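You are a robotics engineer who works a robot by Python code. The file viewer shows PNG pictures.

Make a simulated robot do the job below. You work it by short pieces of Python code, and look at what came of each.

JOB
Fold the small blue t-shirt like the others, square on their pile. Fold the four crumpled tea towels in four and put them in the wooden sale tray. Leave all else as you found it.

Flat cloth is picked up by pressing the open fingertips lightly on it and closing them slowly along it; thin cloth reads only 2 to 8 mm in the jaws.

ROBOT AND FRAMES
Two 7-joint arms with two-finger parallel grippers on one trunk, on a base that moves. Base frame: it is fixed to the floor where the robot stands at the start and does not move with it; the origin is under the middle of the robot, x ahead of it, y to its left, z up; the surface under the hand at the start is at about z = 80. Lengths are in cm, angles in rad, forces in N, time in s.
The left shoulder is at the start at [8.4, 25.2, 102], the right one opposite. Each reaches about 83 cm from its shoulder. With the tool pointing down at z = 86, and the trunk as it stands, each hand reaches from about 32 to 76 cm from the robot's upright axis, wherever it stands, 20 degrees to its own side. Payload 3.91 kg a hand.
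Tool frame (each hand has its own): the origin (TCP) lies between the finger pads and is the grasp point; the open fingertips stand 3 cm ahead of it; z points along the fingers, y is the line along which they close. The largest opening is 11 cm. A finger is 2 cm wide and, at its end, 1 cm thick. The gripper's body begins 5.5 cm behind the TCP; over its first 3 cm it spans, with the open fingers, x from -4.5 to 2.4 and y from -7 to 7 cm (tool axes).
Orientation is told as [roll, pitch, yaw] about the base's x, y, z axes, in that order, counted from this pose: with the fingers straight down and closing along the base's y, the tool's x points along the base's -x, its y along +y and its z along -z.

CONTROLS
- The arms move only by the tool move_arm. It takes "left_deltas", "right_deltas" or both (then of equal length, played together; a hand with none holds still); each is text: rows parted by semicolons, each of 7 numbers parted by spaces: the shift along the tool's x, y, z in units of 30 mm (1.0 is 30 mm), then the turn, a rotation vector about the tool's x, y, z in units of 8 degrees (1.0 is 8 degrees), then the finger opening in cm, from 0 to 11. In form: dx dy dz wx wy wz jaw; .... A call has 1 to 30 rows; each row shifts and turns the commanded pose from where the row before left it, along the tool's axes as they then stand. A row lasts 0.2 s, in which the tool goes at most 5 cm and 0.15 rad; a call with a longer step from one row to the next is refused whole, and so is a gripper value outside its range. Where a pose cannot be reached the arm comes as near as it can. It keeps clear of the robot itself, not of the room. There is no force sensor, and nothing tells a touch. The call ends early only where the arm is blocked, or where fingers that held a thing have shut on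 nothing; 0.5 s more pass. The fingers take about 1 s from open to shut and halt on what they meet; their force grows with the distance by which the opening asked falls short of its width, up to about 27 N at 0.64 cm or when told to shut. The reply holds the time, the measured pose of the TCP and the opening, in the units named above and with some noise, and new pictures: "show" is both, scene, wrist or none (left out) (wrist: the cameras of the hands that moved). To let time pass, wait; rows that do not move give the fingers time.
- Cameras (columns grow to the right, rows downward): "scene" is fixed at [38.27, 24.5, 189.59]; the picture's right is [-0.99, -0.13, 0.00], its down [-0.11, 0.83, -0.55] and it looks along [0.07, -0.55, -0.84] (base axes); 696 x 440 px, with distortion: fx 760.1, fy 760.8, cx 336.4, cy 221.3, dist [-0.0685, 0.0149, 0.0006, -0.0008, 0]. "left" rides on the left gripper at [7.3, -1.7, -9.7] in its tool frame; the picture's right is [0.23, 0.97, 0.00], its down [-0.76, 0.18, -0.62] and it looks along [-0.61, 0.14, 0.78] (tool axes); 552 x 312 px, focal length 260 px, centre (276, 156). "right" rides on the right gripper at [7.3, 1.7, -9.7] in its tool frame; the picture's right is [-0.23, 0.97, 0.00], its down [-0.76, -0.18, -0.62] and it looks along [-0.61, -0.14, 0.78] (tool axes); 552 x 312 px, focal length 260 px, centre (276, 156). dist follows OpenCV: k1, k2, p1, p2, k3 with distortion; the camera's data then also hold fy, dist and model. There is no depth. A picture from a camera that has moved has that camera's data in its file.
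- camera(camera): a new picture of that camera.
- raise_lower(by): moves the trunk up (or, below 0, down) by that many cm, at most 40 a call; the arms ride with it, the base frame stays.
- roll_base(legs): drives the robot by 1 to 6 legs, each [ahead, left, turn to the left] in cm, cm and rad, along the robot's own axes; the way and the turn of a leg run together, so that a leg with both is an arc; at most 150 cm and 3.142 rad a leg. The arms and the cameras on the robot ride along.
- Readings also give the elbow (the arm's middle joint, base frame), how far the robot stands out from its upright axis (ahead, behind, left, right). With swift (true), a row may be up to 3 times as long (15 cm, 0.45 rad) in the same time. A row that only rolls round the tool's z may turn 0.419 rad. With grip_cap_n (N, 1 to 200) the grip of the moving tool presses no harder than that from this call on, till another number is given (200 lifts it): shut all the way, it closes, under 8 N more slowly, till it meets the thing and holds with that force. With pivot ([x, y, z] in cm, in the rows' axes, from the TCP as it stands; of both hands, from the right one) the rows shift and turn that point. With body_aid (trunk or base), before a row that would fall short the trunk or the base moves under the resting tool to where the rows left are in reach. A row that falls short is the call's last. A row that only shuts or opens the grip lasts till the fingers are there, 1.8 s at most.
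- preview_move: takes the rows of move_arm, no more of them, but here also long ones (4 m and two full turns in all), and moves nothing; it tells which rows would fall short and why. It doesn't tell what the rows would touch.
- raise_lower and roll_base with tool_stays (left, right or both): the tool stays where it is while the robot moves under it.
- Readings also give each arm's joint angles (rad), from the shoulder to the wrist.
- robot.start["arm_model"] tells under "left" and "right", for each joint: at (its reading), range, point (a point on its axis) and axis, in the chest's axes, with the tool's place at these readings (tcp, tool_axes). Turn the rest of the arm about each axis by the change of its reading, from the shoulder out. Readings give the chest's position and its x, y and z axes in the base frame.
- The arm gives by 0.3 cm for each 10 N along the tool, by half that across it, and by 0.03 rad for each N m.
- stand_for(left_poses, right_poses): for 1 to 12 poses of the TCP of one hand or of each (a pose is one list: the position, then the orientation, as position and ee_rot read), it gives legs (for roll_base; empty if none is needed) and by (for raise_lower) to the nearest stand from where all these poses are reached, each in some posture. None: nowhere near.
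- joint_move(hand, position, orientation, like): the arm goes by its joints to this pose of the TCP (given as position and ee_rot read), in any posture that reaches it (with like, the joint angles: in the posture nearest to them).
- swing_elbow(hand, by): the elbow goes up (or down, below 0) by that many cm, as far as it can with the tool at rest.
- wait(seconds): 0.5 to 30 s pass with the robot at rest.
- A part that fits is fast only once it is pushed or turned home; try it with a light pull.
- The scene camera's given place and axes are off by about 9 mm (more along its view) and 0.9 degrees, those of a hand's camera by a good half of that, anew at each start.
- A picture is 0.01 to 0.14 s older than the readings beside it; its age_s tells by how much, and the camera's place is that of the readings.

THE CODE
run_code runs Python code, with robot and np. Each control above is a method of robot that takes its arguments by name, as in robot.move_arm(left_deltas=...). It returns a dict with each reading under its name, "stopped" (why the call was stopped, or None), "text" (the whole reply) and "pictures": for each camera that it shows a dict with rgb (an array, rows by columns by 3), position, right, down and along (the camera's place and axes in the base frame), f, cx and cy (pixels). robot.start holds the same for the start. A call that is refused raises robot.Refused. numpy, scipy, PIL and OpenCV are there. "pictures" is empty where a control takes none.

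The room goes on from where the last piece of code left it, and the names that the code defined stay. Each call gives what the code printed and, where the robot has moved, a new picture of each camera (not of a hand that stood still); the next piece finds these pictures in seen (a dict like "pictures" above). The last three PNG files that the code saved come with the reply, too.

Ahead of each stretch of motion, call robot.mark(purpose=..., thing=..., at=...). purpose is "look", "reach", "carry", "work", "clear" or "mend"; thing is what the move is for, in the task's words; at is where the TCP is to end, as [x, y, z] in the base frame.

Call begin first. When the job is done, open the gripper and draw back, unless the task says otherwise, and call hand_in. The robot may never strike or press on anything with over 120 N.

Request:
begin()

```text
The code runs in /workdir/runs/start0.
clock: 0.0
left_position: [49.33, -5.1, 96.29]
left_ee_rot: [-0.002, 0.0, 0.007]
left_opening: 11.0
left_joint angles: [2.443, 0.061, -1.511, 1.412, 1.826, -1.682, 1.381]
left_elbow: [40.49, 24.21, 111.0]
right_position: [43.74, -40.3, 94.27]
right_ee_rot: [-0.001, 0.002, -0.003]
right_opening: 11.0
right_joint angles: [0.288, 2.072, 0.372, 1.984, 2.014, -1.4, 0.552]
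right_elbow: [16.3, -53.89, 117.3]
trunk travel left (down, up): [-28.0, 23.4]
robot x, y, heading: [0.52, 0.17, 0.001]
stands out: [54.0, 32.0, 31.0, 62.0]
chest position: [6.73, -0.01, 103.18]
chest axes: [[0.8228, 0.0, -0.5683], [0.0, 1.0, 0.0], [0.5683, 0.0, 0.8228]]
at 0 s; pictures: scene, right, left
```

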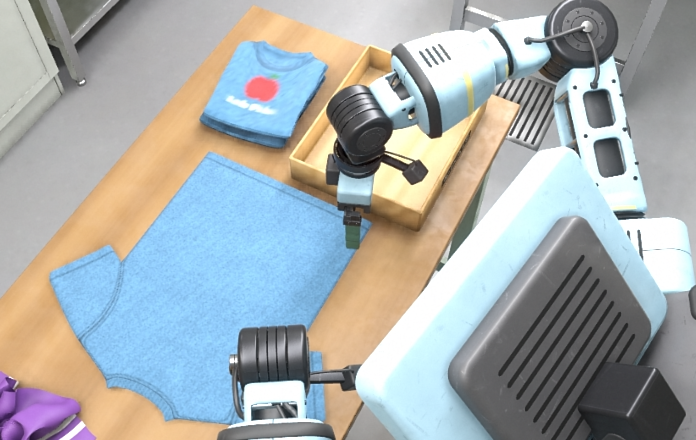

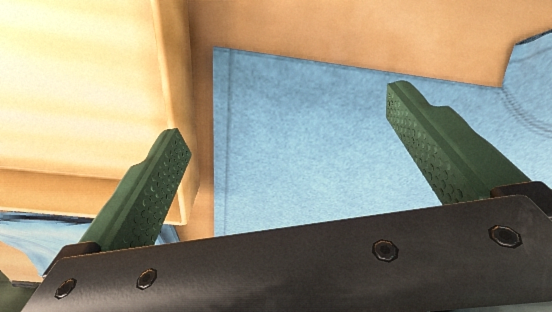

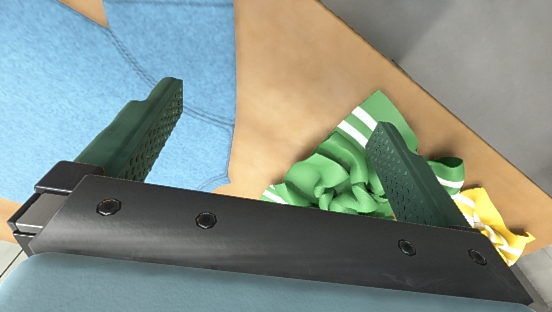

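```python
import numpy as np, cv2, json
from PIL import Image
s=robot.start
for k,v in s.items():
    if k not in('pictures','text'): print(k,v)
for k,p in s['pictures'].items():
    print(k,{a:(b if a!='rgb' else b.shape) for a,b in p.items()})
Image.fromarray(s['pictures']['scene']['rgb']).resize((1392,880),Image.LANCZOS).save('scene0.png')
```

```text
stopped None
clock 0.0
left_position [49.33, -5.1, 96.29]
left_ee_rot [-0.002, 0.0, 0.007]
left_opening 11.0
left_joint angles [2.443, 0.061, -1.511, 1.412, 1.826, -1.682, 1.381]
left_elbow [40.49, 24.21, 111.0]
right_position [43.74, -40.3, 94.27]
right_ee_rot [-0.001, 0.002, -0.003]
right_opening 11.0
right_joint angles [0.288, 2.072, 0.372, 1.984, 2.014, -1.4, 0.552]
right_elbow [16.3, -53.89, 117.3]
trunk travel left (down, up) [-28.0, 23.4]
robot x, y, heading [0.52, 0.17, 0.001]
stands out [54.0, 32.0, 31.0, 62.0]
chest position [6.73, -0.01, 103.18]
chest axes [[0.8228, 0.0, -0.5683], [0.0, 1.0, 0.0], [0.5683, 0.0, 0.8228]]
arm_model {'left': {'at': [2.44311, 0.06021, -1.51163, 1.41215, 1.82492, -1.6832, 1.3809], 'range': [[-1.15192, 2.96706], [-0.40143, 2.56563], [-2.56563, 2.56563], [0.03491, 2.51327], [-2.86234, 2.86234], [-2.00713, 2.00713], [-3.00197, 3.00197]], 'point': [[2.0, 18.2, 0.0], [2.0, 25.2, 0.0], [8.41, 25.8, 7.63], [23.34, 24.21, 25.69], [26.18, 15.29, 29.92], [28.16, -5.07, 34.17], [31.29, -5.08, 29.65]], 'axis': [[0.0, -1.0, 0.0], [-0.7658, 0.0, 0.6431], [-0.6419, -0.0602, -0.7644], [0.7668, -0.059, -0.6392], [-0.0948, 0.9744, -0.2037], [-0.8073, -0.195, -0.557], [-0.5682, 0.0016, 0.8229]], 'slides': [False, False, False, False, False, False, False], 'tcp': [38.96, -5.1, 18.54], 'tool_axes': [[-0.8229, -0.0063, -0.5682], [-0.0042, 1.0, -0.0049], [0.5682, -0.0016, -0.8229]]}, 'right': {'at': [0.28763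, 2.07223, 0.37245, 1.98531, 2.01481, -1.39975, 0.5524], 'range': [[-1.15192, 2.96706], [-0.40143, 2.56563], [-2.56563, 2.56563], [0.03491, 2.51327], [-2.86234, 2.86234], [-2.00713, 2.00713], [-3.00197, 3.00197]], 'point': [[2.0, -18.2, 0.0], [2.0, -25.2, 0.0], [0.64, -33.96, 4.6], [-0.13, -53.86, 17.05], [8.23, -51.01, 22.31], [24.72, -40.29, 29.34], [27.84, -40.29, 24.81]], 'axis': [[0.0, -1.0, 0.0], [-0.9589, 0.0, -0.2836], [-0.1363, -0.8769, 0.4609], [-0.5807, 0.4477, 0.68], [0.7896, 0.5133, 0.3363], [0.4286, -0.8535, 0.2962], [0.5671, -0.0011, -0.8237]], 'slides': [False, False, False, False, False, False, False], 'tcp': [35.5, -40.31, 13.69], 'tool_axes': [[-0.8237, 0.0043, -0.5671], [0.0041, 1.0, 0.0015], [0.5671, -0.0011, -0.8237]]}}
scene {'position': array([ 38.27,  24.5 , 189.59]), 'right': array([-0.9918, -0.1275,  0.    ]), 'down': array([-0.1065,  0.8286, -0.5497]), 'along': array([ 0.0701, -0.5452, -0.8354]), 'f': 760.1, 'cx': 336.4, 'cy': 221.3, 'fy': 760.8, 'dist': array([-0.0685,  0.0149,  0.0006, -0.0008,  0.    ]), 'model': 'radial', 'age_s': 0.03, 'rgb': (440, 696, 3)}
right {'position': array([ 36.31, -38.56, 103.96]), 'right': array([ 0.2315,  0.9728, -0.0016]), 'down': array([ 0.7617, -0.1803,  0.6223]), 'along': array([ 0.6051, -0.1453, -0.7827]), 'f': 260.2, 'cx': 276.0, 'cy': 156.0, 'age_s': 0.033, 'rgb': (312, 552, 3)}
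left {'position': array([ 42.12,  -6.86, 106.05]), 'right': array([-0.2332,  0.9725, -0.0017]), 'down': array([0.7607, 0.1834, 0.6227]), 'along': array([ 0.6059,  0.1438, -0.7825]), 'f': 260.2, 'cx': 276.0, 'cy': 156.0, 'age_s': 0.031, 'rgb': (312, 552, 3)}
at 0 s; pictures: scene0.png
```

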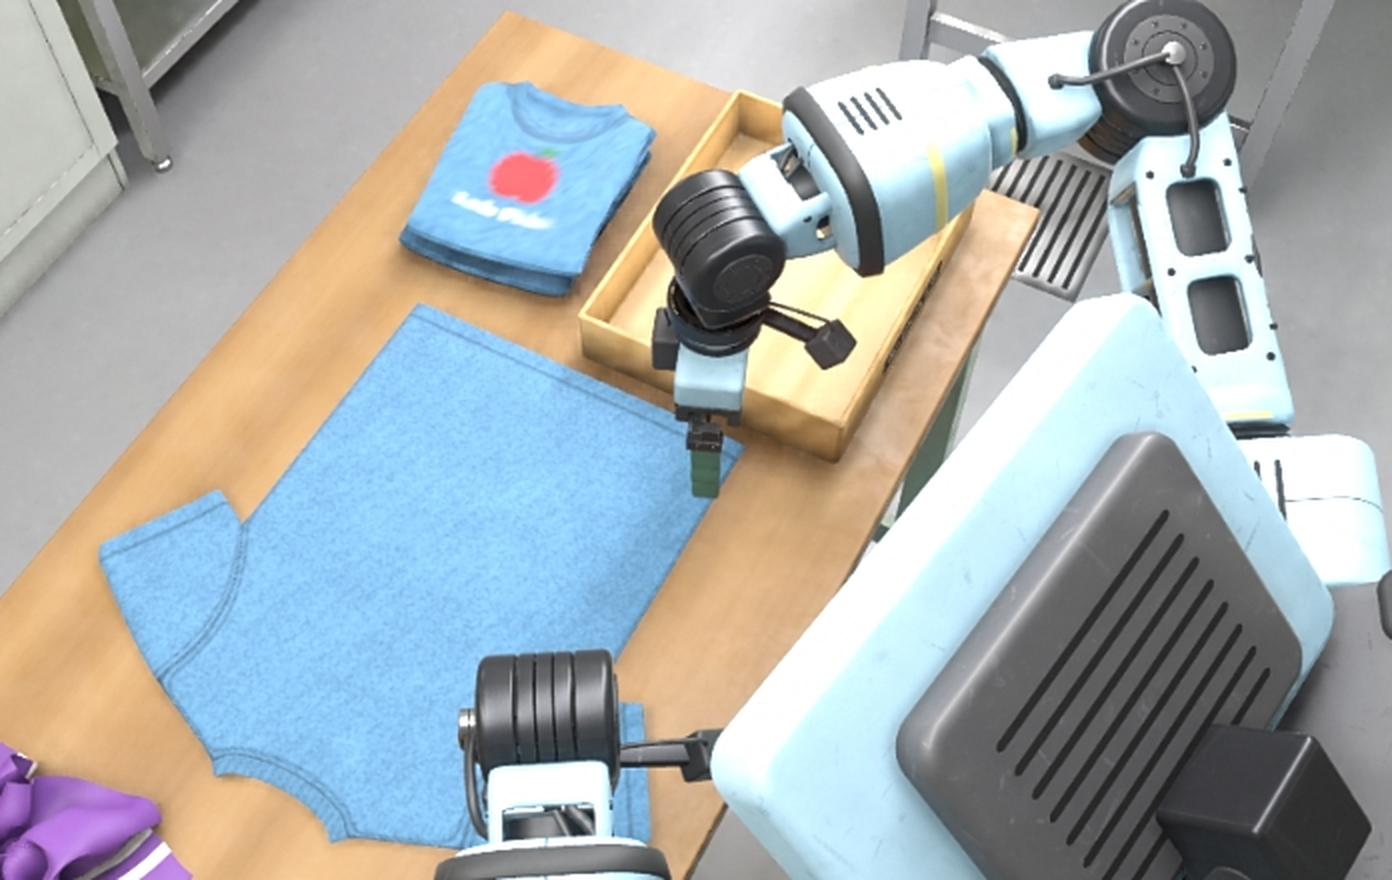

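```python
from scipy.spatial.transform import Rotation as Rot
def proj(c,P):
    P=np.asarray(P,float); d=P-c['position']
    x=d@c['right']; y=d@c['down']; z=d@c['along']
    z=np.where(z>1e-3,z,np.nan)
    x=x/z;y=y/z
    if 'dist' in c and c['dist'] is not None:
        k1,k2,p1,p2,k3=c['dist']; r2=x*x+y*y
        f=1+k1*r2+k2*r2*r2+k3*r2**3
        x,y=x*f+2*p1*x*y+p2*(r2+2*x*x), y*f+p1*(r2+2*y*y)+2*p2*x*y
    return np.stack([c['f']*x+c['cx'],c.get('fy',c['f'])*y+c['cy']],-1)
def ray(c,u,v):
    x=(u-c['cx'])/c['f']; y=(v-c['cy'])/c.get('fy',c['f'])
    if 'dist' in c and c['dist'] is not None:
        K=np.array([[c['f'],0,c['cx']],[0,c['fy'],c['cy']],[0,0,1]])
        x,y=cv2.undistortPoints(np.array([[[u,v]]],float),K,np.array(c['dist']))[0,0]
    d=x*np.array(c['right'])+y*np.array(c['down'])+np.array(c['along'])
    return d/np.linalg.norm(d)
def bp(c,u,v,z=80):
    d=ray(c,u,v); return c['position']+d*(z-c['position'][2])/d[2]
def tri(obs):
    A=np.zeros((3,3));b=np.zeros(3)
    for c,u,v in obs:
        d=ray(c,u,v);M=np.eye(3)-np.outer(d,d);A+=M;b+=M@c['position']
    P=np.linalg.solve(A,b)
    return P,[float(np.linalg.norm(np.cross(P-c['position'],ray(c,u,v)))) for c,u,v in obs]
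def ortho(c,xr=(10,110),yr=(-90,60),z=80,s=8,grid=10,name=None):
    # picture: up = +x, left = +y
    H=int((xr[1]-xr[0])*s);W=int((yr[1]-yr[0])*s)
    X=xr[1]-(np.arange(H)+.5)/s; Y=yr[1]-(np.arange(W)+.5)/s
    YY,XX=np.meshgrid(Y,X)
    uv=proj(c,np.stack([XX,YY,np.full_like(XX,z)],-1))
    uv=np.nan_to_num(uv,nan=-1e4).clip(-1e4,1e4).astype(np.float32)
    im=cv2.remap(np.ascontiguousarray(c['rgb']),uv[...,0],uv[...,1],cv2.INTER_CUBIC)
    if grid:
        ov=im.copy()
        for x in np.arange(np.ceil(xr[0]/grid)*grid,xr[1]+.01,grid):
            r=int((xr[1]-x)*s); cv2.line(ov,(0,r),(W,r),(255,255,255),1); cv2.putText(im,'%g'%x,(2,r-2),0,.45,(255,0,0),1); cv2.putText(ov,'%g'%x,(2,r-2),0,.45,(255,0,0),1)
        for y in np.arange(np.ceil(yr[0]/grid)*grid,yr[1]+.01,grid):
            q=int((yr[1]-y)*s); cv2.line(ov,(q,0),(q,H),(255,255,255),1); cv2.putText(im,'%g'%y,(q+2,12),0,.45,(255,0,0),1); cv2.putText(ov,'%g'%y,(q+2,12),0,.45,(255,0,0),1)
        im=cv2.addWeighted(im,.7,ov,.3,0)
    if name: Image.fromarray(im).save(name)
    return im
P0=s['pictures']
ortho(P0['scene'],xr=(10,120),yr=(-110,30),name='o_scene.png')
ortho(P0['left'],xr=(10,120),yr=(-60,80),name='o_left.png')
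ortho(P0['right'],xr=(10,120),yr=(-110,30),name='o_right.png')
```

```text
at 0 s; pictures: o_scene.png, o_left.png, o_right.png
```

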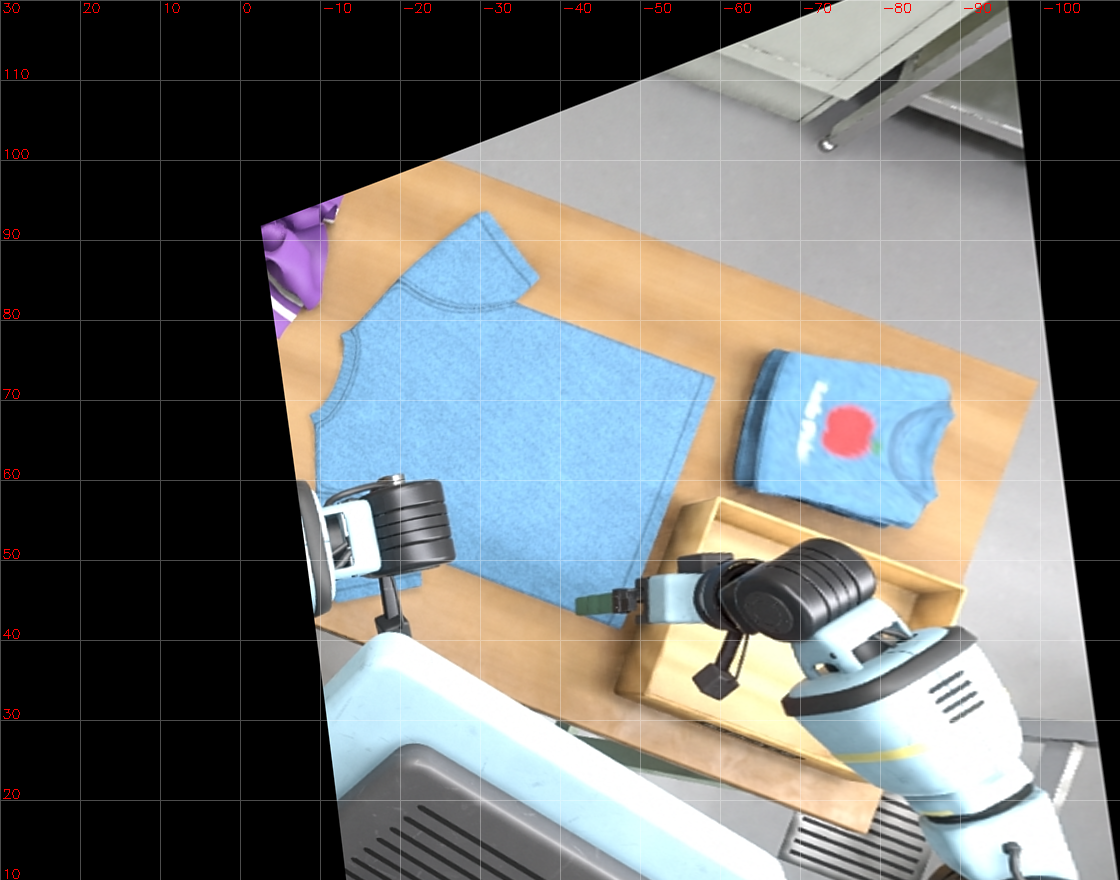

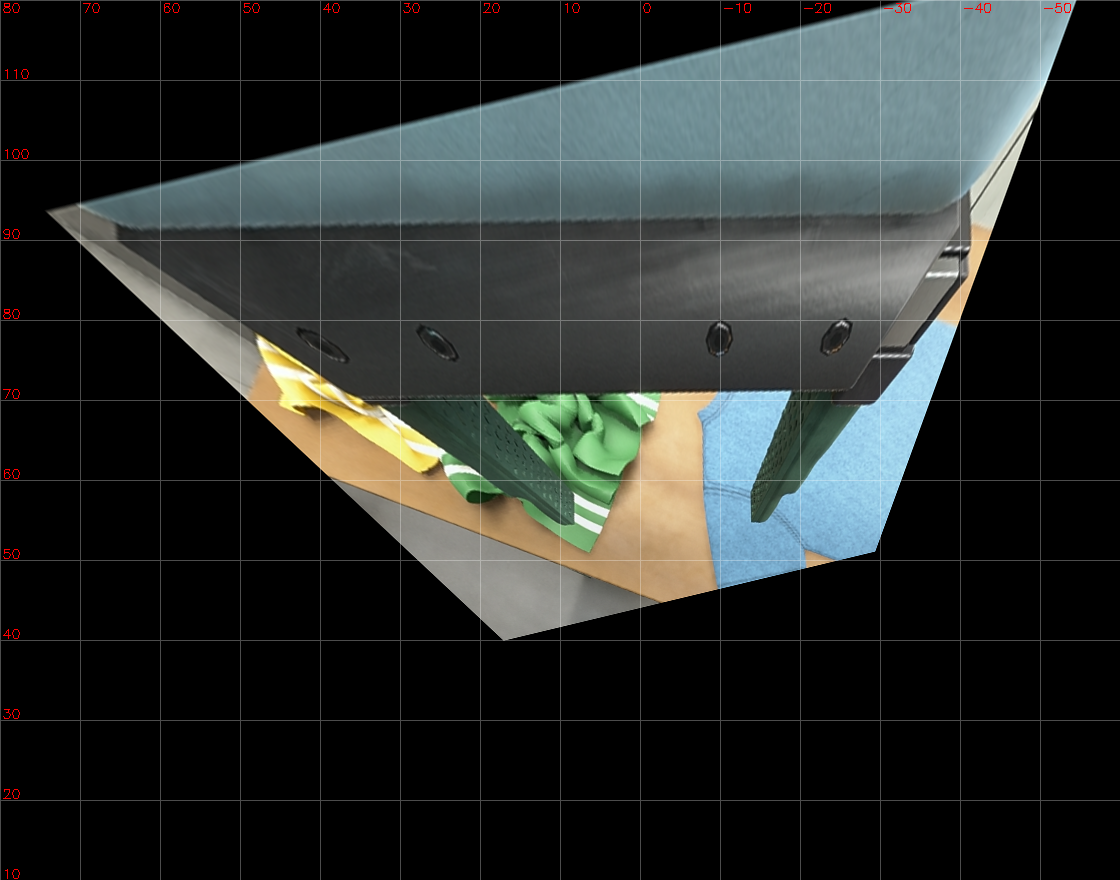

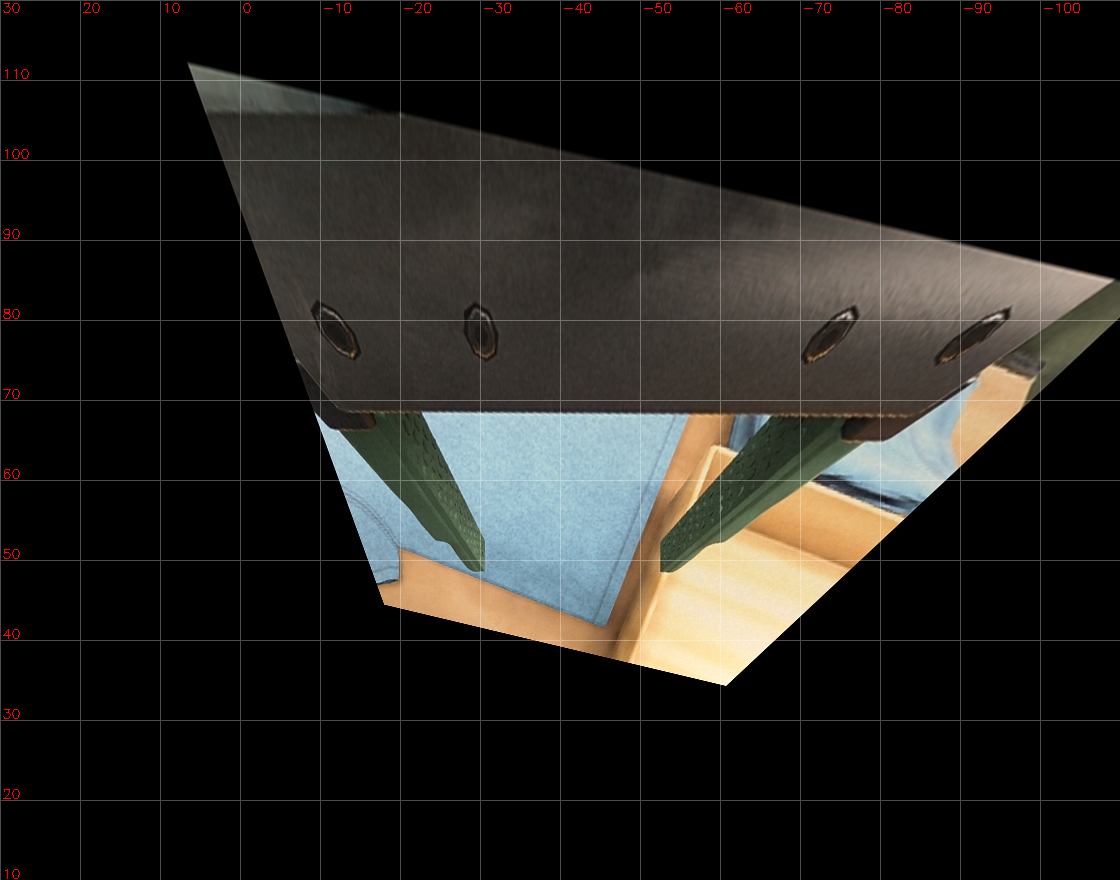

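```python
import time
sc=P0['scene']
pts={'hemFar':(417,304),'hemNear':(745,446),'pitFar':(243,523),'slvFarLo':(221,490),'slvFarHi':(99,548),'neckFar':(215,774),'neckNear':(332,842),'slvNearLo':(643,704),'shFar':(160,682),
'tabFR':(510,11),'tabNR':(1040,209),'tabNear':(686,876),'tabFar':(0,600)}
W={k:bp(sc,(u-.5)/2,(v-.5)/2) for k,(u,v) in pts.items()}
d=W['tabNear']-W['tabNR'];d2=W['tabFar']-W['tabFR']
print(np.degrees(np.arctan2(d[0],d[1])),np.degrees(np.arctan2(d2[0],d2[1])))
TH=-np.radians(20.5)
def uv(P): return np.array([P[0]*np.cos(TH)+P[1]*np.sin(TH),-P[0]*np.sin(TH)+P[1]*np.cos(TH)]+list(P[2:]))
def xy(U): return np.array([U[0]*np.cos(TH)-U[1]*np.sin(TH),U[0]*np.sin(TH)+U[1]*np.cos(TH)]+list(U[2:]))
for k in W: print(k,W[k].round(1),uv(W[k]).round(1))
for u in (80,88,96):
    try:
        r=robot.stand_for(left_poses=[list(xy([u,5,83]))+[0,0,TH]],right_poses=[list(xy([u-8,-28,83]))+[0,0,TH]])
        print(u,r)
    except Exception as e: print(u,e)
for nm,p in (('cab',(62,95)),('cab2',(0,160)),('wheel',(81,84)),('legtop',(486,185)),('legb',(452,250))):
    print(nm,uv(bp(sc,*p,z=0)).round(1))
```

```text
20.69829923007338 20.707623295037138
hemFar [ 72.8 -59.2  80. ] [ 88.9 -30.   80. ]
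hemNear [ 41.3 -47.5  80. ] [ 55.3 -30.   80. ]
pitFar [ 82.2 -34.5  80. ] [89.1 -3.5 80. ]
slvFarLo [ 85.  -37.4  80. ] [92.7 -5.3 80. ]
slvFarHi [ 93.6 -30.6  80. ] [98.3  4.1 80. ]
neckFar [ 78.2 -12.7  80. ] [77.7 15.5 80. ]
neckNear [68.  -8.8 80. ] [66.8 15.6 80. ]
slvNearLo [ 46.7 -22.7  80. ] [51.7 -4.9 80. ]
shFar [ 84.7 -19.5  80. ] [86.2 11.4 80. ]
tabFR [ 71.8 -99.6  80. ] [102.2 -68.2  80. ]
tabNR [ 15.7 -78.4  80. ] [ 42.2 -67.9  80. ]
tabNear [41.7 -9.7 80. ] [42.5  5.6 80. ]
tabFar [100.1 -24.8  80. ] [102.5  11.8  80. ]
80 {'stopped': None, 'text': 'legs: [[22.5, -15.0, 0.0], [0.0, 0.0, -0.262]]\nby: 0.0', 'legs': [[22.5, -15.0, 0.0], [0.0, 0.0, -0.262]], 'by': 0.0, 'pictures': {}}
88 {'stopped': None, 'text': 'legs: [[30.0, -15.0, 0.0], [0.0, 0.0, -0.262]]\nby: 0.0', 'legs': [[30.0, -15.0, 0.0], [0.0, 0.0, -0.262]], 'by': 0.0, 'pictures': {}}
96 {'stopped': None, 'text': 'legs: [[30.0, -22.5, 0.0], [0.0, 0.0, -0.524]]\nby: 10.0', 'legs': [[30.0, -22.5, 0.0], [0.0, 0.0, -0.524]], 'by': 10.0, 'pictures': {}}
cab [191.7 -75.9   0. ]
cab2 [191.5 -44.6   0. ]
wheel [189.1 -82.9   0. ]
legtop [  50.8 -107.5    0. ]
legb [ 51.  -80.9  -0. ]
at 0 s; pictures: scene
```

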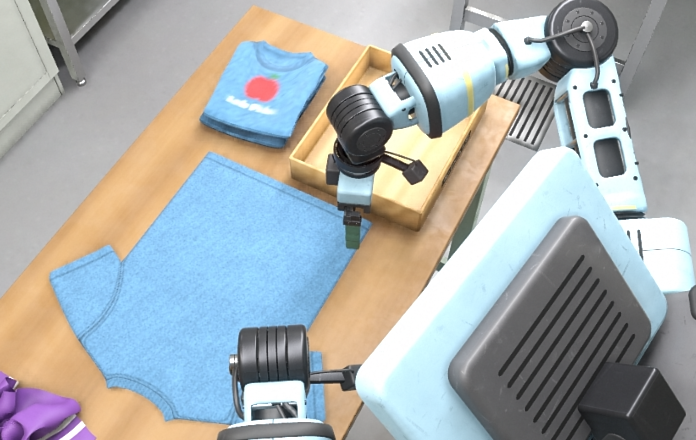

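```python
TH=-np.radians(20.7)
for u in (100,104,108,115,125,140):
    try:
        r=robot.stand_for(left_poses=[list(xy([u,5,83]))+[0,0,TH]],right_poses=[list(xy([u-8,-28,83]))+[0,0,TH]])
        L=r.get('legs')
        print(u,r['text'].replace('\n',' '), uv([L[0][0]+.5,L[0][1]]).round(1) if L else None)
    except Exception as e: print(u,e)
import inspect
print([a for a in dir(robot) if not a.startswith('_')])
print(robot.preview_move(left_deltas='-10 0 4 0 0 0 5')['text'])
print(robot.preview_move(left_deltas='-7 0 4 0 0 0 5')['text'])
```

```text
100 legs: [[30.0, -22.5, 0.0], [0.0, 0.0, -0.524]] by: 10.0 [ 36.5 -10.3]
104 legs: [[112.5, -52.5, 0.0], [0.0, 0.0, -0.262]] by: -20.0 [124.3  -9.2]
108 legs: [[120.0, -60.0, 0.0]] by: 0.0 [133.9 -13.5]
115 legs: [[105.0, -75.0, 0.0]] by: -20.0 [125.2 -32.9]
125 legs: [[120.0, -67.5, 0.0]] by: -20.0 [136.6 -20.5]
140 legs: [[105.0, -82.5, 0.0], [0.0, 0.0, 0.524]] by: 20.0 [127.9 -39.9]
['Refused', 'start']
left hand would fall short: row 1 (row 1: the arm would meet the robot's body; short by 17.8 cm and 0.0 rad; no clear posture reaches the last pose from here; it does with the base 20.0 cm ahead and 0.0 to the left; with body_aid the robot looks for a place from which the rows are in reach)
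left hand would fall short: row 1 (row 1: the arm would meet the robot's body; short by 8.2 cm and 0.0 rad; no clear posture reaches the last pose from here; it does with the base 7.1 cm ahead and -7.1 to the left; with body_aid the robot looks for a place from which the rows are in reach)
at 0 s; pictures: scene
```

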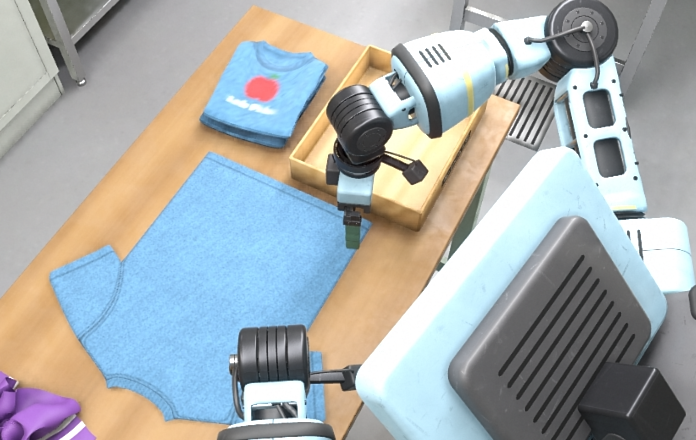

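```python
def crop(c,x0,y0,x1,y1,k=5,name='crop.png',grid=20):
    im=np.ascontiguousarray(c['rgb'][y0:y1,x0:x1]); im=cv2.resize(im,None,fx=k,fy=k,interpolation=cv2.INTER_CUBIC)
    if grid:
        for x in range((x0//grid+1)*grid,x1,grid):
            q=int((x-x0+.5)*k); cv2.line(im,(q,0),(q,8),(255,0,0),1); cv2.putText(im,str(x),(q-10,20),0,.4,(255,0,0),1)
        for y in range((y0//grid+1)*grid,y1,grid):
            q=int((y-y0+.5)*k); cv2.line(im,(0,q),(8,q),(255,0,0),1); cv2.putText(im,str(y),(10,q+4),0,.4,(255,0,0),1)
    Image.fromarray(im).save(name); return im
crop(sc,380,140,540,320,5,'c1.png'); crop(sc,185,25,345,165,7,'c2.png')
print(uv(sc['position']))
for p in ((460,25),(625,90),(525,115)): print(uv(bp(sc,*p,z=0)).round())
```

```text
[ 27.13930939  36.44586103 189.59      ]
[  86. -170.    0.]
[  24. -167.    0.]
[  50. -140.    0.]
at 0 s; pictures: c1.png, c2.png
```

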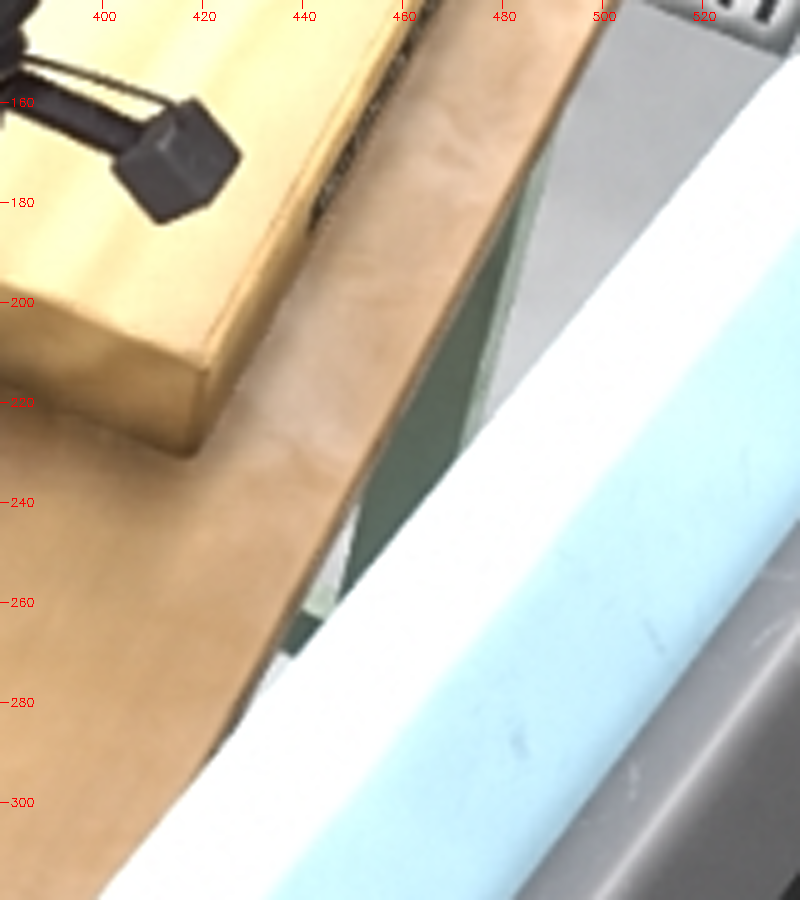

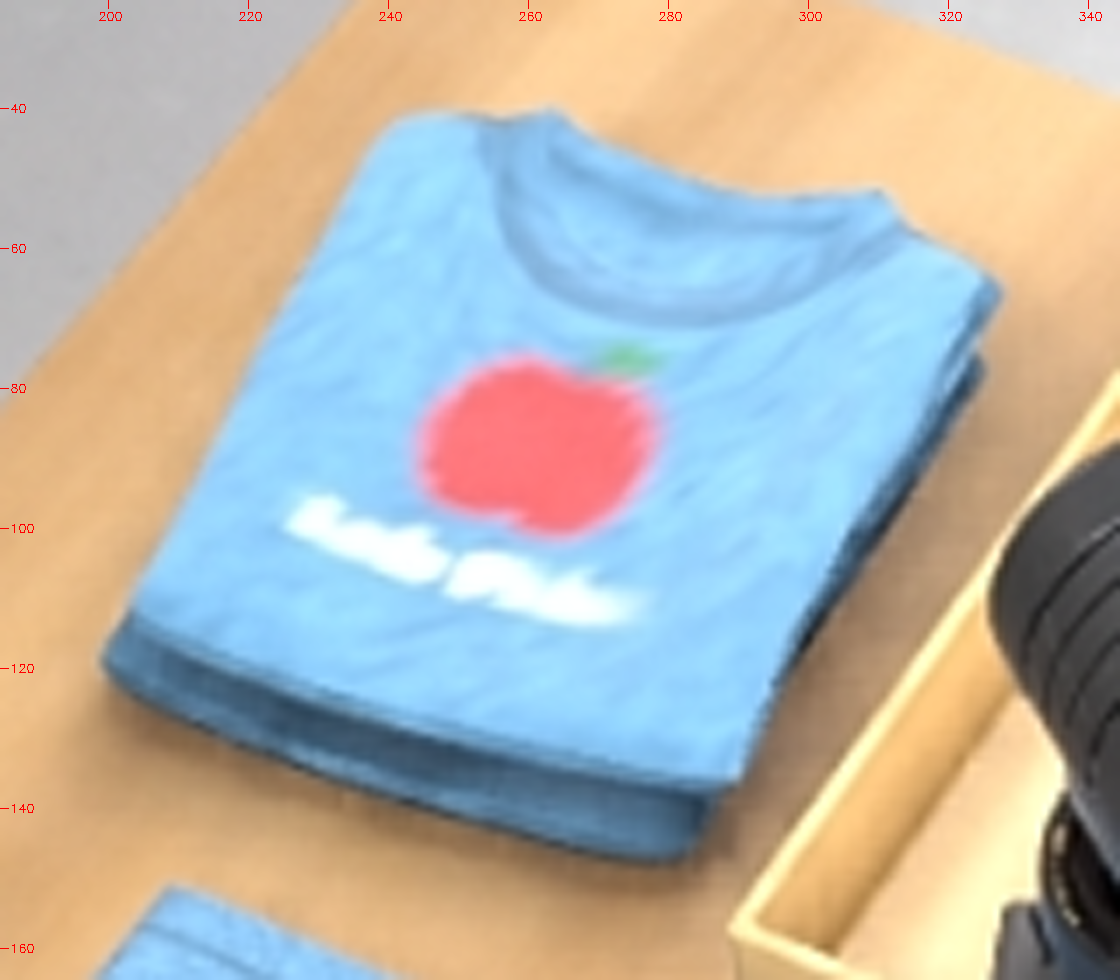

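```python
from scipy.spatial.transform import Slerp
from scipy.interpolate import PchipInterpolator
R0=np.diag([-1.,1,-1])
RT=Rot.from_euler('z',TH).as_matrix()
def Rrpy(e): return Rot.from_euler('xyz',e).as_matrix()@R0
def rpy(R): return Rot.from_matrix(R@R0).as_euler('xyz')
def RU(yaw=0,pitch=0,roll=0,lean=None):
    # table-frame orientation in degrees: yaw about z, then pitch about the closing axis, roll about the finger-width axis. lean=(dir_deg,ang): body leans toward dir
    M=Rot.from_euler('xyz',np.radians([roll,pitch,yaw])).as_matrix()
    if lean is not None:
        a=np.radians(lean[0]); M=Rot.from_rotvec(np.radians(lean[1])*np.array([-np.sin(a),np.cos(a),0])).as_matrix()@M
    return RT@M@R0
def pose6(U,R): return [float(a) for a in xy(U)]+[float(a) for a in rpy(R)]
def standU(L=None,Rr=None):
    kw={}
    if L: kw['left_poses']=[pose6(*a) for a in L]
    if Rr: kw['right_poses']=[pose6(*a) for a in Rr]
    r=robot.stand_for(**kw)
    if r.get('legs') is None: return r['text']
    x,y,h=ST['base']
    for a,l,t in r['legs']:
        x+=a*np.cos(h)-l*np.sin(h); y+=a*np.sin(h)+l*np.cos(h); h+=t
    return uv([x,y]).round(1),round(np.degrees(h-TH),1),r['by']
ST={'base':s['robot x, y, heading'],'last':s}
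for p0,p1 in ((0,45),(-20,45),(-30,40),(-40,50)):
    print(p0,p1,standU([([50,2,83],RU(0,p0)),([75.5,2,84],RU(0,p1))],[([57,-26,83],RU(0,p0)),([68.5,-26,84],RU(0,p1))]))
for p0,p1 in ((0,-45),(20,-45),(30,-50)):
    print(p0,p1,standU([([94.5,2,83],RU(0,p0)),([69,2,84],RU(0,p1))],[([87.5,-26,83],RU(0,p0)),([76,-26,84],RU(0,p1))]))
for z in (0,30,60): print(uv(bp(sc,472,228,z)).round(1),uv(bp(sc,489,170,z)).round(1),uv(bp(sc,447,258,z)).round(1))
```

```text
0 45 (array([31.1,  4. ]), np.float64(-9.3), 10.0)
-20 45 (array([24.1,  1.3]), np.float64(-9.3), 10.0)
-30 40 legs: None
by: None
-40 50 legs: None
by: None
0 -45 (array([38.2,  6.6]), np.float64(-9.3), 10.0)
20 -45 (array([38.2,  6.6]), np.float64(-9.3), 10.0)
30 -50 legs: None
by: None
[ 49.  -90.5   0. ] [  52.6 -113.2    0. ] [ 51.5 -77.5   0. ]
[ 45.6 -70.4  30. ] [ 48.5 -89.5  30. ] [ 47.6 -59.5  30. ]
[ 42.1 -50.3  60. ] [ 44.5 -65.8  60. ] [ 43.8 -41.4  60. ]
at 0 s; pictures: scene
```

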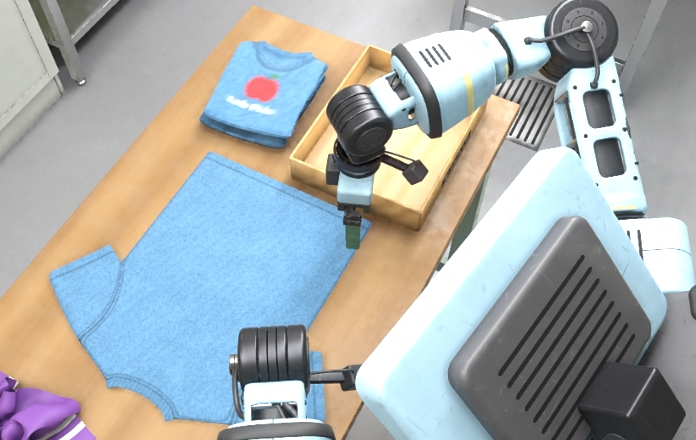

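```python
print('A',standU([([94,-55,87],RU(0,-20))],[([79,-55,87],RU(0,0))]))
print('A90',standU([([94,-55,87],RU(-90,0))],[([79,-55,87],RU(-90,0))]))
print('A90t',standU([([94,-55,87],RU(-90,20))],[([79,-55,87],RU(-90,20))]))
print('E90',standU([([94,-36,87],RU(-90,-30)),([94,-50,108],RU(-90,0))],[([79,-36,87],RU(-90,-30)),([79,-50,108],RU(-90,0))]))
print('half',standU([([80,12,83],RU(-90,-20)),([80,-27,84],RU(-90,20))],[([65,12,83],RU(-90,-20)),([65,-27,84],RU(-90,20))]))
print('half0',standU([([80,12,83],RU(0,-20)),([80,-27,84],RU(0,-20))],[([65,12,83],RU(0,0)),([65,-27,84],RU(0,0))]))
print('half45',standU([([80,12,83],RU(-45,0)),([80,-27,84],RU(-45,0))],[([65,12,83],RU(-45,0)),([65,-27,84],RU(-45,0))]))
for v in (-20,-40,-60): print(v,standU([([98,v+10,83],RU(0,0))],[([98,v-10,83],RU(0,0))]))
for v in (0,20,40,60,80): print(v,standU([([98,v+10,83],RU(0,0))],[([98,v-10,83],RU(0,0))]))
```

```text
A (array([ 65.7, -87.2]), np.float64(50.8), 0.0)
A90 (array([ 65.7, -87.2]), np.float64(50.8), 0.0)
A90t (array([ 65.7, -87.2]), np.float64(35.8), 10.0)
E90 legs: None
by: None
half legs: None
by: None
half0 legs: None
by: None
half45 legs: None
by: None
-20 (array([131.2,  -6.2]), np.float64(20.8), 20.0)
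-40 (array([ 72.7, -84.6]), np.float64(35.8), 0.0)
-60 (array([ 65.7, -87.2]), np.float64(20.8), 0.0)
0 (array([125.9,   7.8]), np.float64(5.7), -20.0)
20 (array([123.3,  14.8]), np.float64(5.7), -20.0)
40 (array([34.5, 37.3]), np.float64(5.7), 0.0)
60 (array([67.7, 98. ]), np.float64(-39.2), 0.0)
80 (array([ 58. , 102.4]), np.float64(5.7), 0.0)
at 0 s; pictures: scene
```

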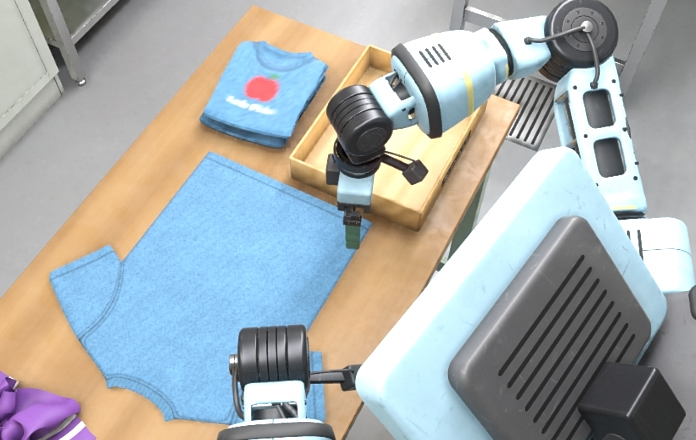

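```python
CMD={}
def sync(r,hands=('left','right')):
    for h in hands:
        CMD[h]=[np.array(r[h+'_position'],float),Rrpy(r[h+'_ee_rot']),CMD[h][2] if h in CMD else r[h+'_opening']]
sync(s)
def mkrows(p,R,seq):
    out=[]
    for q,Q,j in seq:
        d=R.T@(q-p)/3; w=Rot.from_matrix(R.T@Q).as_rotvec()/np.radians(8)
        out.append(' '.join('%.4f'%a for a in (*d,*w))+' %.2f'%j); p,R=q,Q
    return '; '.join(out)
def T2(x,y,h):
    M=np.eye(4);M[:3,:3]=Rot.from_euler('z',h).as_matrix();M[:2,3]=x,y;return M
def prev(stand,L=None,Rr=None,jaw=2,dz=0):
    # stand=(u,v,heading deg) or None; poses (U,R)
    M=np.eye(4)
    if stand is not None:
        b=xy(stand[:2]); M=T2(*ST['base'])@np.linalg.inv(T2(b[0],b[1],TH+np.radians(stand[2])))
    kw={}
    for h,S in (('left',L),('right',Rr)):
        if S: kw[h+'_deltas']=mkrows(CMD[h][0],CMD[h][1],[(M[:3,:3]@xy(a[0])+M[:3,3]-[0,0,dz],M[:3,:3]@a[1],a[2] if len(a)>2 else jaw) for a in S])
    try: return robot.preview_move(**kw)['text']
    except robot.Refused as e: return 'REFUSED '+str(e)
for u0 in (14,18,22):
  for p0,p1 in ((0,30),(-15,40)):
    print(u0,p0,p1,prev((u0,-12,0),[([50,2,92],RU(0,p0)),([50,2,83],RU(0,p0)),([63,2,96],RU(0,0)),([75.5,2,84],RU(0,p1))],[([57,-26,92],RU(0,p0)),([57,-26,83],RU(0,p0)),([63,-26,89],RU(0,0)),([68.5,-26,84],RU(0,p1))]))
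```

```text
14 0 30 right hand would fall short: row 4 (row 4: joint 2 at its end (1 is at the shoulder); short by 6.0 cm and 0.419 rad; another posture of the arm reaches the last pose; with body_aid the robot looks for a place from which the rows are in reach)
14 -15 40 left hand would fall short: row 4 (row 4: joint 6 at its end (1 is at the shoulder); short by 2.2 cm and 0.087 rad; no clear posture reaches the last pose from here; it does with the base 10.0 cm ahead and 0.0 to the left; it does with the tool turned by [0.0, -0.524, 0.0] rad about the base axes; with body_aid the robot looks for a place from which the rows are in reach)
right hand would fall short: row 4 (row 4: joint 2 at its end (1 is at the shoulder); short by 6.3 cm and 0.593 rad; another posture of the arm reaches the last pose; with body_aid the robot looks for a place from which the rows are in reach)
18 0 30 right hand would fall short: row 4 (row 4: joint 2 at its end (1 is at the shoulder); short by 4.1 cm and 0.279 rad; another posture of the arm reaches the last pose; with body_aid the robot looks for a place from which the rows are in reach)
18 -15 40 left hand would fall short: row 1, 2 (row 1: joint 4 at its end (1 is at the shoulder); short by 1.8 cm and 0.017 rad; another posture of the arm reaches the last pose; with body_aid the robot looks for a place from which the rows are in reach)
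right hand would fall short: row 4 (row 4: joint 2 at its end (1 is at the shoulder); short by 4.5 cm and 0.436 rad; another posture of the arm reaches the last pose; with body_aid the robot looks for a place from which the rows are in reach)
22 0 30 left hand would fall short: row 1, 2 (row 1: the arm would meet the robot's body; short by 4.2 cm and 0.0 rad; another posture of the arm reaches the last pose; with body_aid the robot looks for a place from which the rows are in reach)
right hand would fall short: row 4 (row 4: joint 2 at its end (1 is at the shoulder); short by 1.8 cm and 0.14 rad; another posture of the arm reaches the last pose; with body_aid the robot looks for a place from which the rows are in reach)
22 -15 40 left hand would fall short: row 1, 2, 3 (row 1: joint 4 at its end (1 is at the shoulder); short by 5.1 cm and 0.052 rad; another posture of the arm reaches the last pose; with body_aid the robot looks for a place from which the rows are in reach)
right hand would fall short: row 2, 4 (row 2: joint 2, 4 at its end (1 is at the shoulder); short by 5.7 cm and 0.0 rad; another posture of the arm reaches the last pose; with body_aid the robot looks for a place from which the rows are in reach)
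at 0 s; pictures: scene
```

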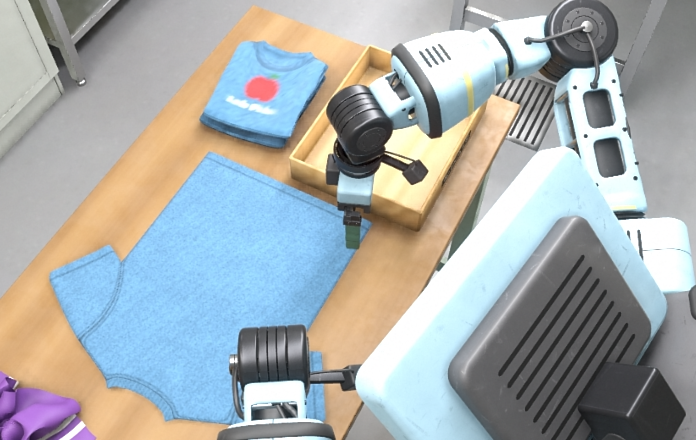

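```python
LOG=[]
def upd(r):
    ST['last']=r; ST['base']=r['robot x, y, heading']; LOG.append({k:v for k,v in r.items() if k not in('pictures','text')})
def status(r=None):
    r=r or ST['last']
    b=r['robot x, y, heading']
    print('t',r['clock'],'stopped',r['stopped'],'base',uv(b[:2]).round(1),round(np.degrees(b[2]-TH),1),'chest',r['chest position'],'bow',round(np.degrees(np.arcsin(r['chest axes'][2][0] if abs(b[2])<1e-2 else -r['chest axes'][0][2])),1))
    for h in('left','right'):
        p=np.array(r[h+'_position']);R=Rrpy(r[h+'_ee_rot'])
        e=np.degrees(Rot.from_matrix(RT.T@R@R0).as_euler('xyz'))
        print(' ',h,uv(p).round(2),'ypr',e[::-1].round(1),'open',r[h+'_opening'],'err',uv(p-CMD[h][0]).round(2),round(np.degrees(Rot.from_matrix(R.T@CMD[h][1]).magnitude()),1),'q',np.round(r[h+'_joint angles'],2),'elb',uv(r[h+'_elbow']).round(0))
robot.mark(purpose='reach',thing='small blue t-shirt',at=[49.3,-5.1,108.3])
r=robot.raise_lower(by=12); upd(r); print(r['text']); sync(r); status()
```

```text
clock: 2.1
left_position: [49.32, -5.17, 108.23]
left_ee_rot: [0.0, 0.003, 0.004]
left_opening: 11.0
left_joint angles: [2.028, -0.04, -1.114, 1.314, 1.438, -2.011, 1.325]
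left_elbow: [39.6, 21.19, 114.5]
right_position: [43.74, -40.34, 106.15]
right_ee_rot: [0.0, 0.002, -0.005]
right_opening: 11.0
right_joint angles: [0.089, 2.135, 0.394, 1.908, 2.056, -1.37, 0.51]
right_elbow: [15.89, -52.7, 129.99]
trunk travel left (down, up): [-40.0, 11.4]
robot x, y, heading: [0.53, 0.17, 0.001]
stands out: [54.0, 29.0, 31.0, 61.0]
chest position: [4.63, -0.02, 114.52]
chest axes: [[0.8922, 0.0001, -0.4517], [0.0, 1.0, 0.0001], [0.4517, -0.0001, 0.8922]]
t 2.1 stopped None base [0.4 0.3] 20.8 chest [4.63, -0.02, 114.52] bow 26.9
  left [ 47.96  12.6  108.23] ypr [20.9  0.2  0. ] open 11.0 err [0. 0. 0.] 0.0 q [ 2.03 -0.04 -1.11  1.31  1.44 -2.01  1.32] elb [ 30.  34. 114.]
  right [ 55.18 -22.27 106.15] ypr [20.4  0.1  0. ] open 11.0 err [0. 0. 0.] 0.0 q [ 0.09  2.13  0.39  1.91  2.06 -1.37  0.51] elb [ 33. -44. 130.]
at 2 s; pictures: scene, right, left
```

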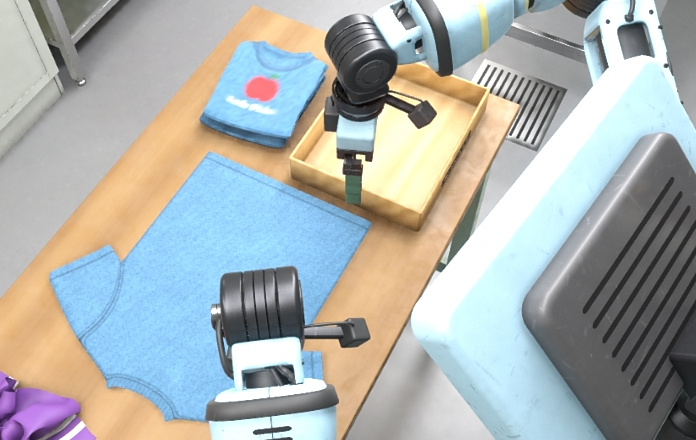

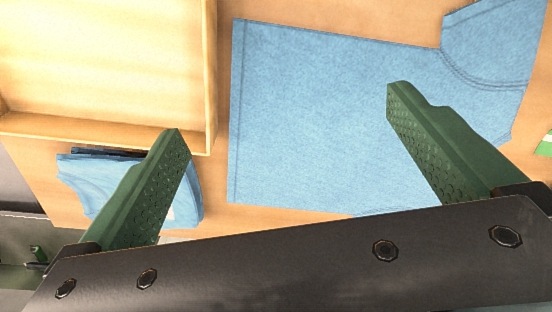

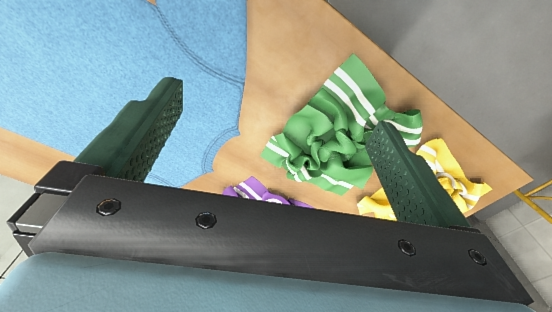

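```python
P1=dict(seen)
def camU(c):
    d=dict(c)
    for k in('position','right','down','along'): d[k]=RT.T@np.array(c[k])
    return d
def oU(c,ur=(35,110),vr=(-75,80),z=80,s=8,grid=10,name=None): return ortho(camU(c),ur,vr,z,s,grid,name)
oU(P1['left'],name='a.png');oU(P1['right'],name='b.png');oU(P1['scene'],name='c.png')
print(tri([(P0['right'],213.5,46.5),(P1['right'],233,19)]))
print(tri([(P0['right'],503,88),(P1['right'],440,48)]))
print(tri([(P0['right'],503,88),(P1['right'],440,48),(P0['left'],108,27),(P1['left'],149,3)]))
print(tri([(P0['left'],379,89),(P1['left'],354,54)]))
print(tri([(P0['left'],230,182),(P1['left'],239,134)]))
print(tri([(P1['right'],510,138),(P1['left'],239,134)]))
```

```text
(array([ 41.52046751, -45.33478568,  80.47456224]), [0.07423634657697922, 0.07423634657695656])
(array([ 50.77452437, -20.61743481,  81.37154537]), [0.055442794598493814, 0.05544279459846081])
(array([ 50.82118168, -20.4999275 ,  81.13985318]), [0.12273447593909759, 0.034971734737790826, 0.4438765981375125, 0.45342338526599213])
(array([51.0164163 ,  6.71918827, 79.50267443]), [0.0525406154314721, 0.05254061543147446])
(array([67.77915549, -7.29755265, 80.50328386]), [0.08983304146483595, 0.08983304146483766])
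(array([67.83092355, -7.46451298, 81.10293542]), [0.3897115667928466, 0.38971156679287833])
at 2 s; pictures: a.png, b.png, c.png
```

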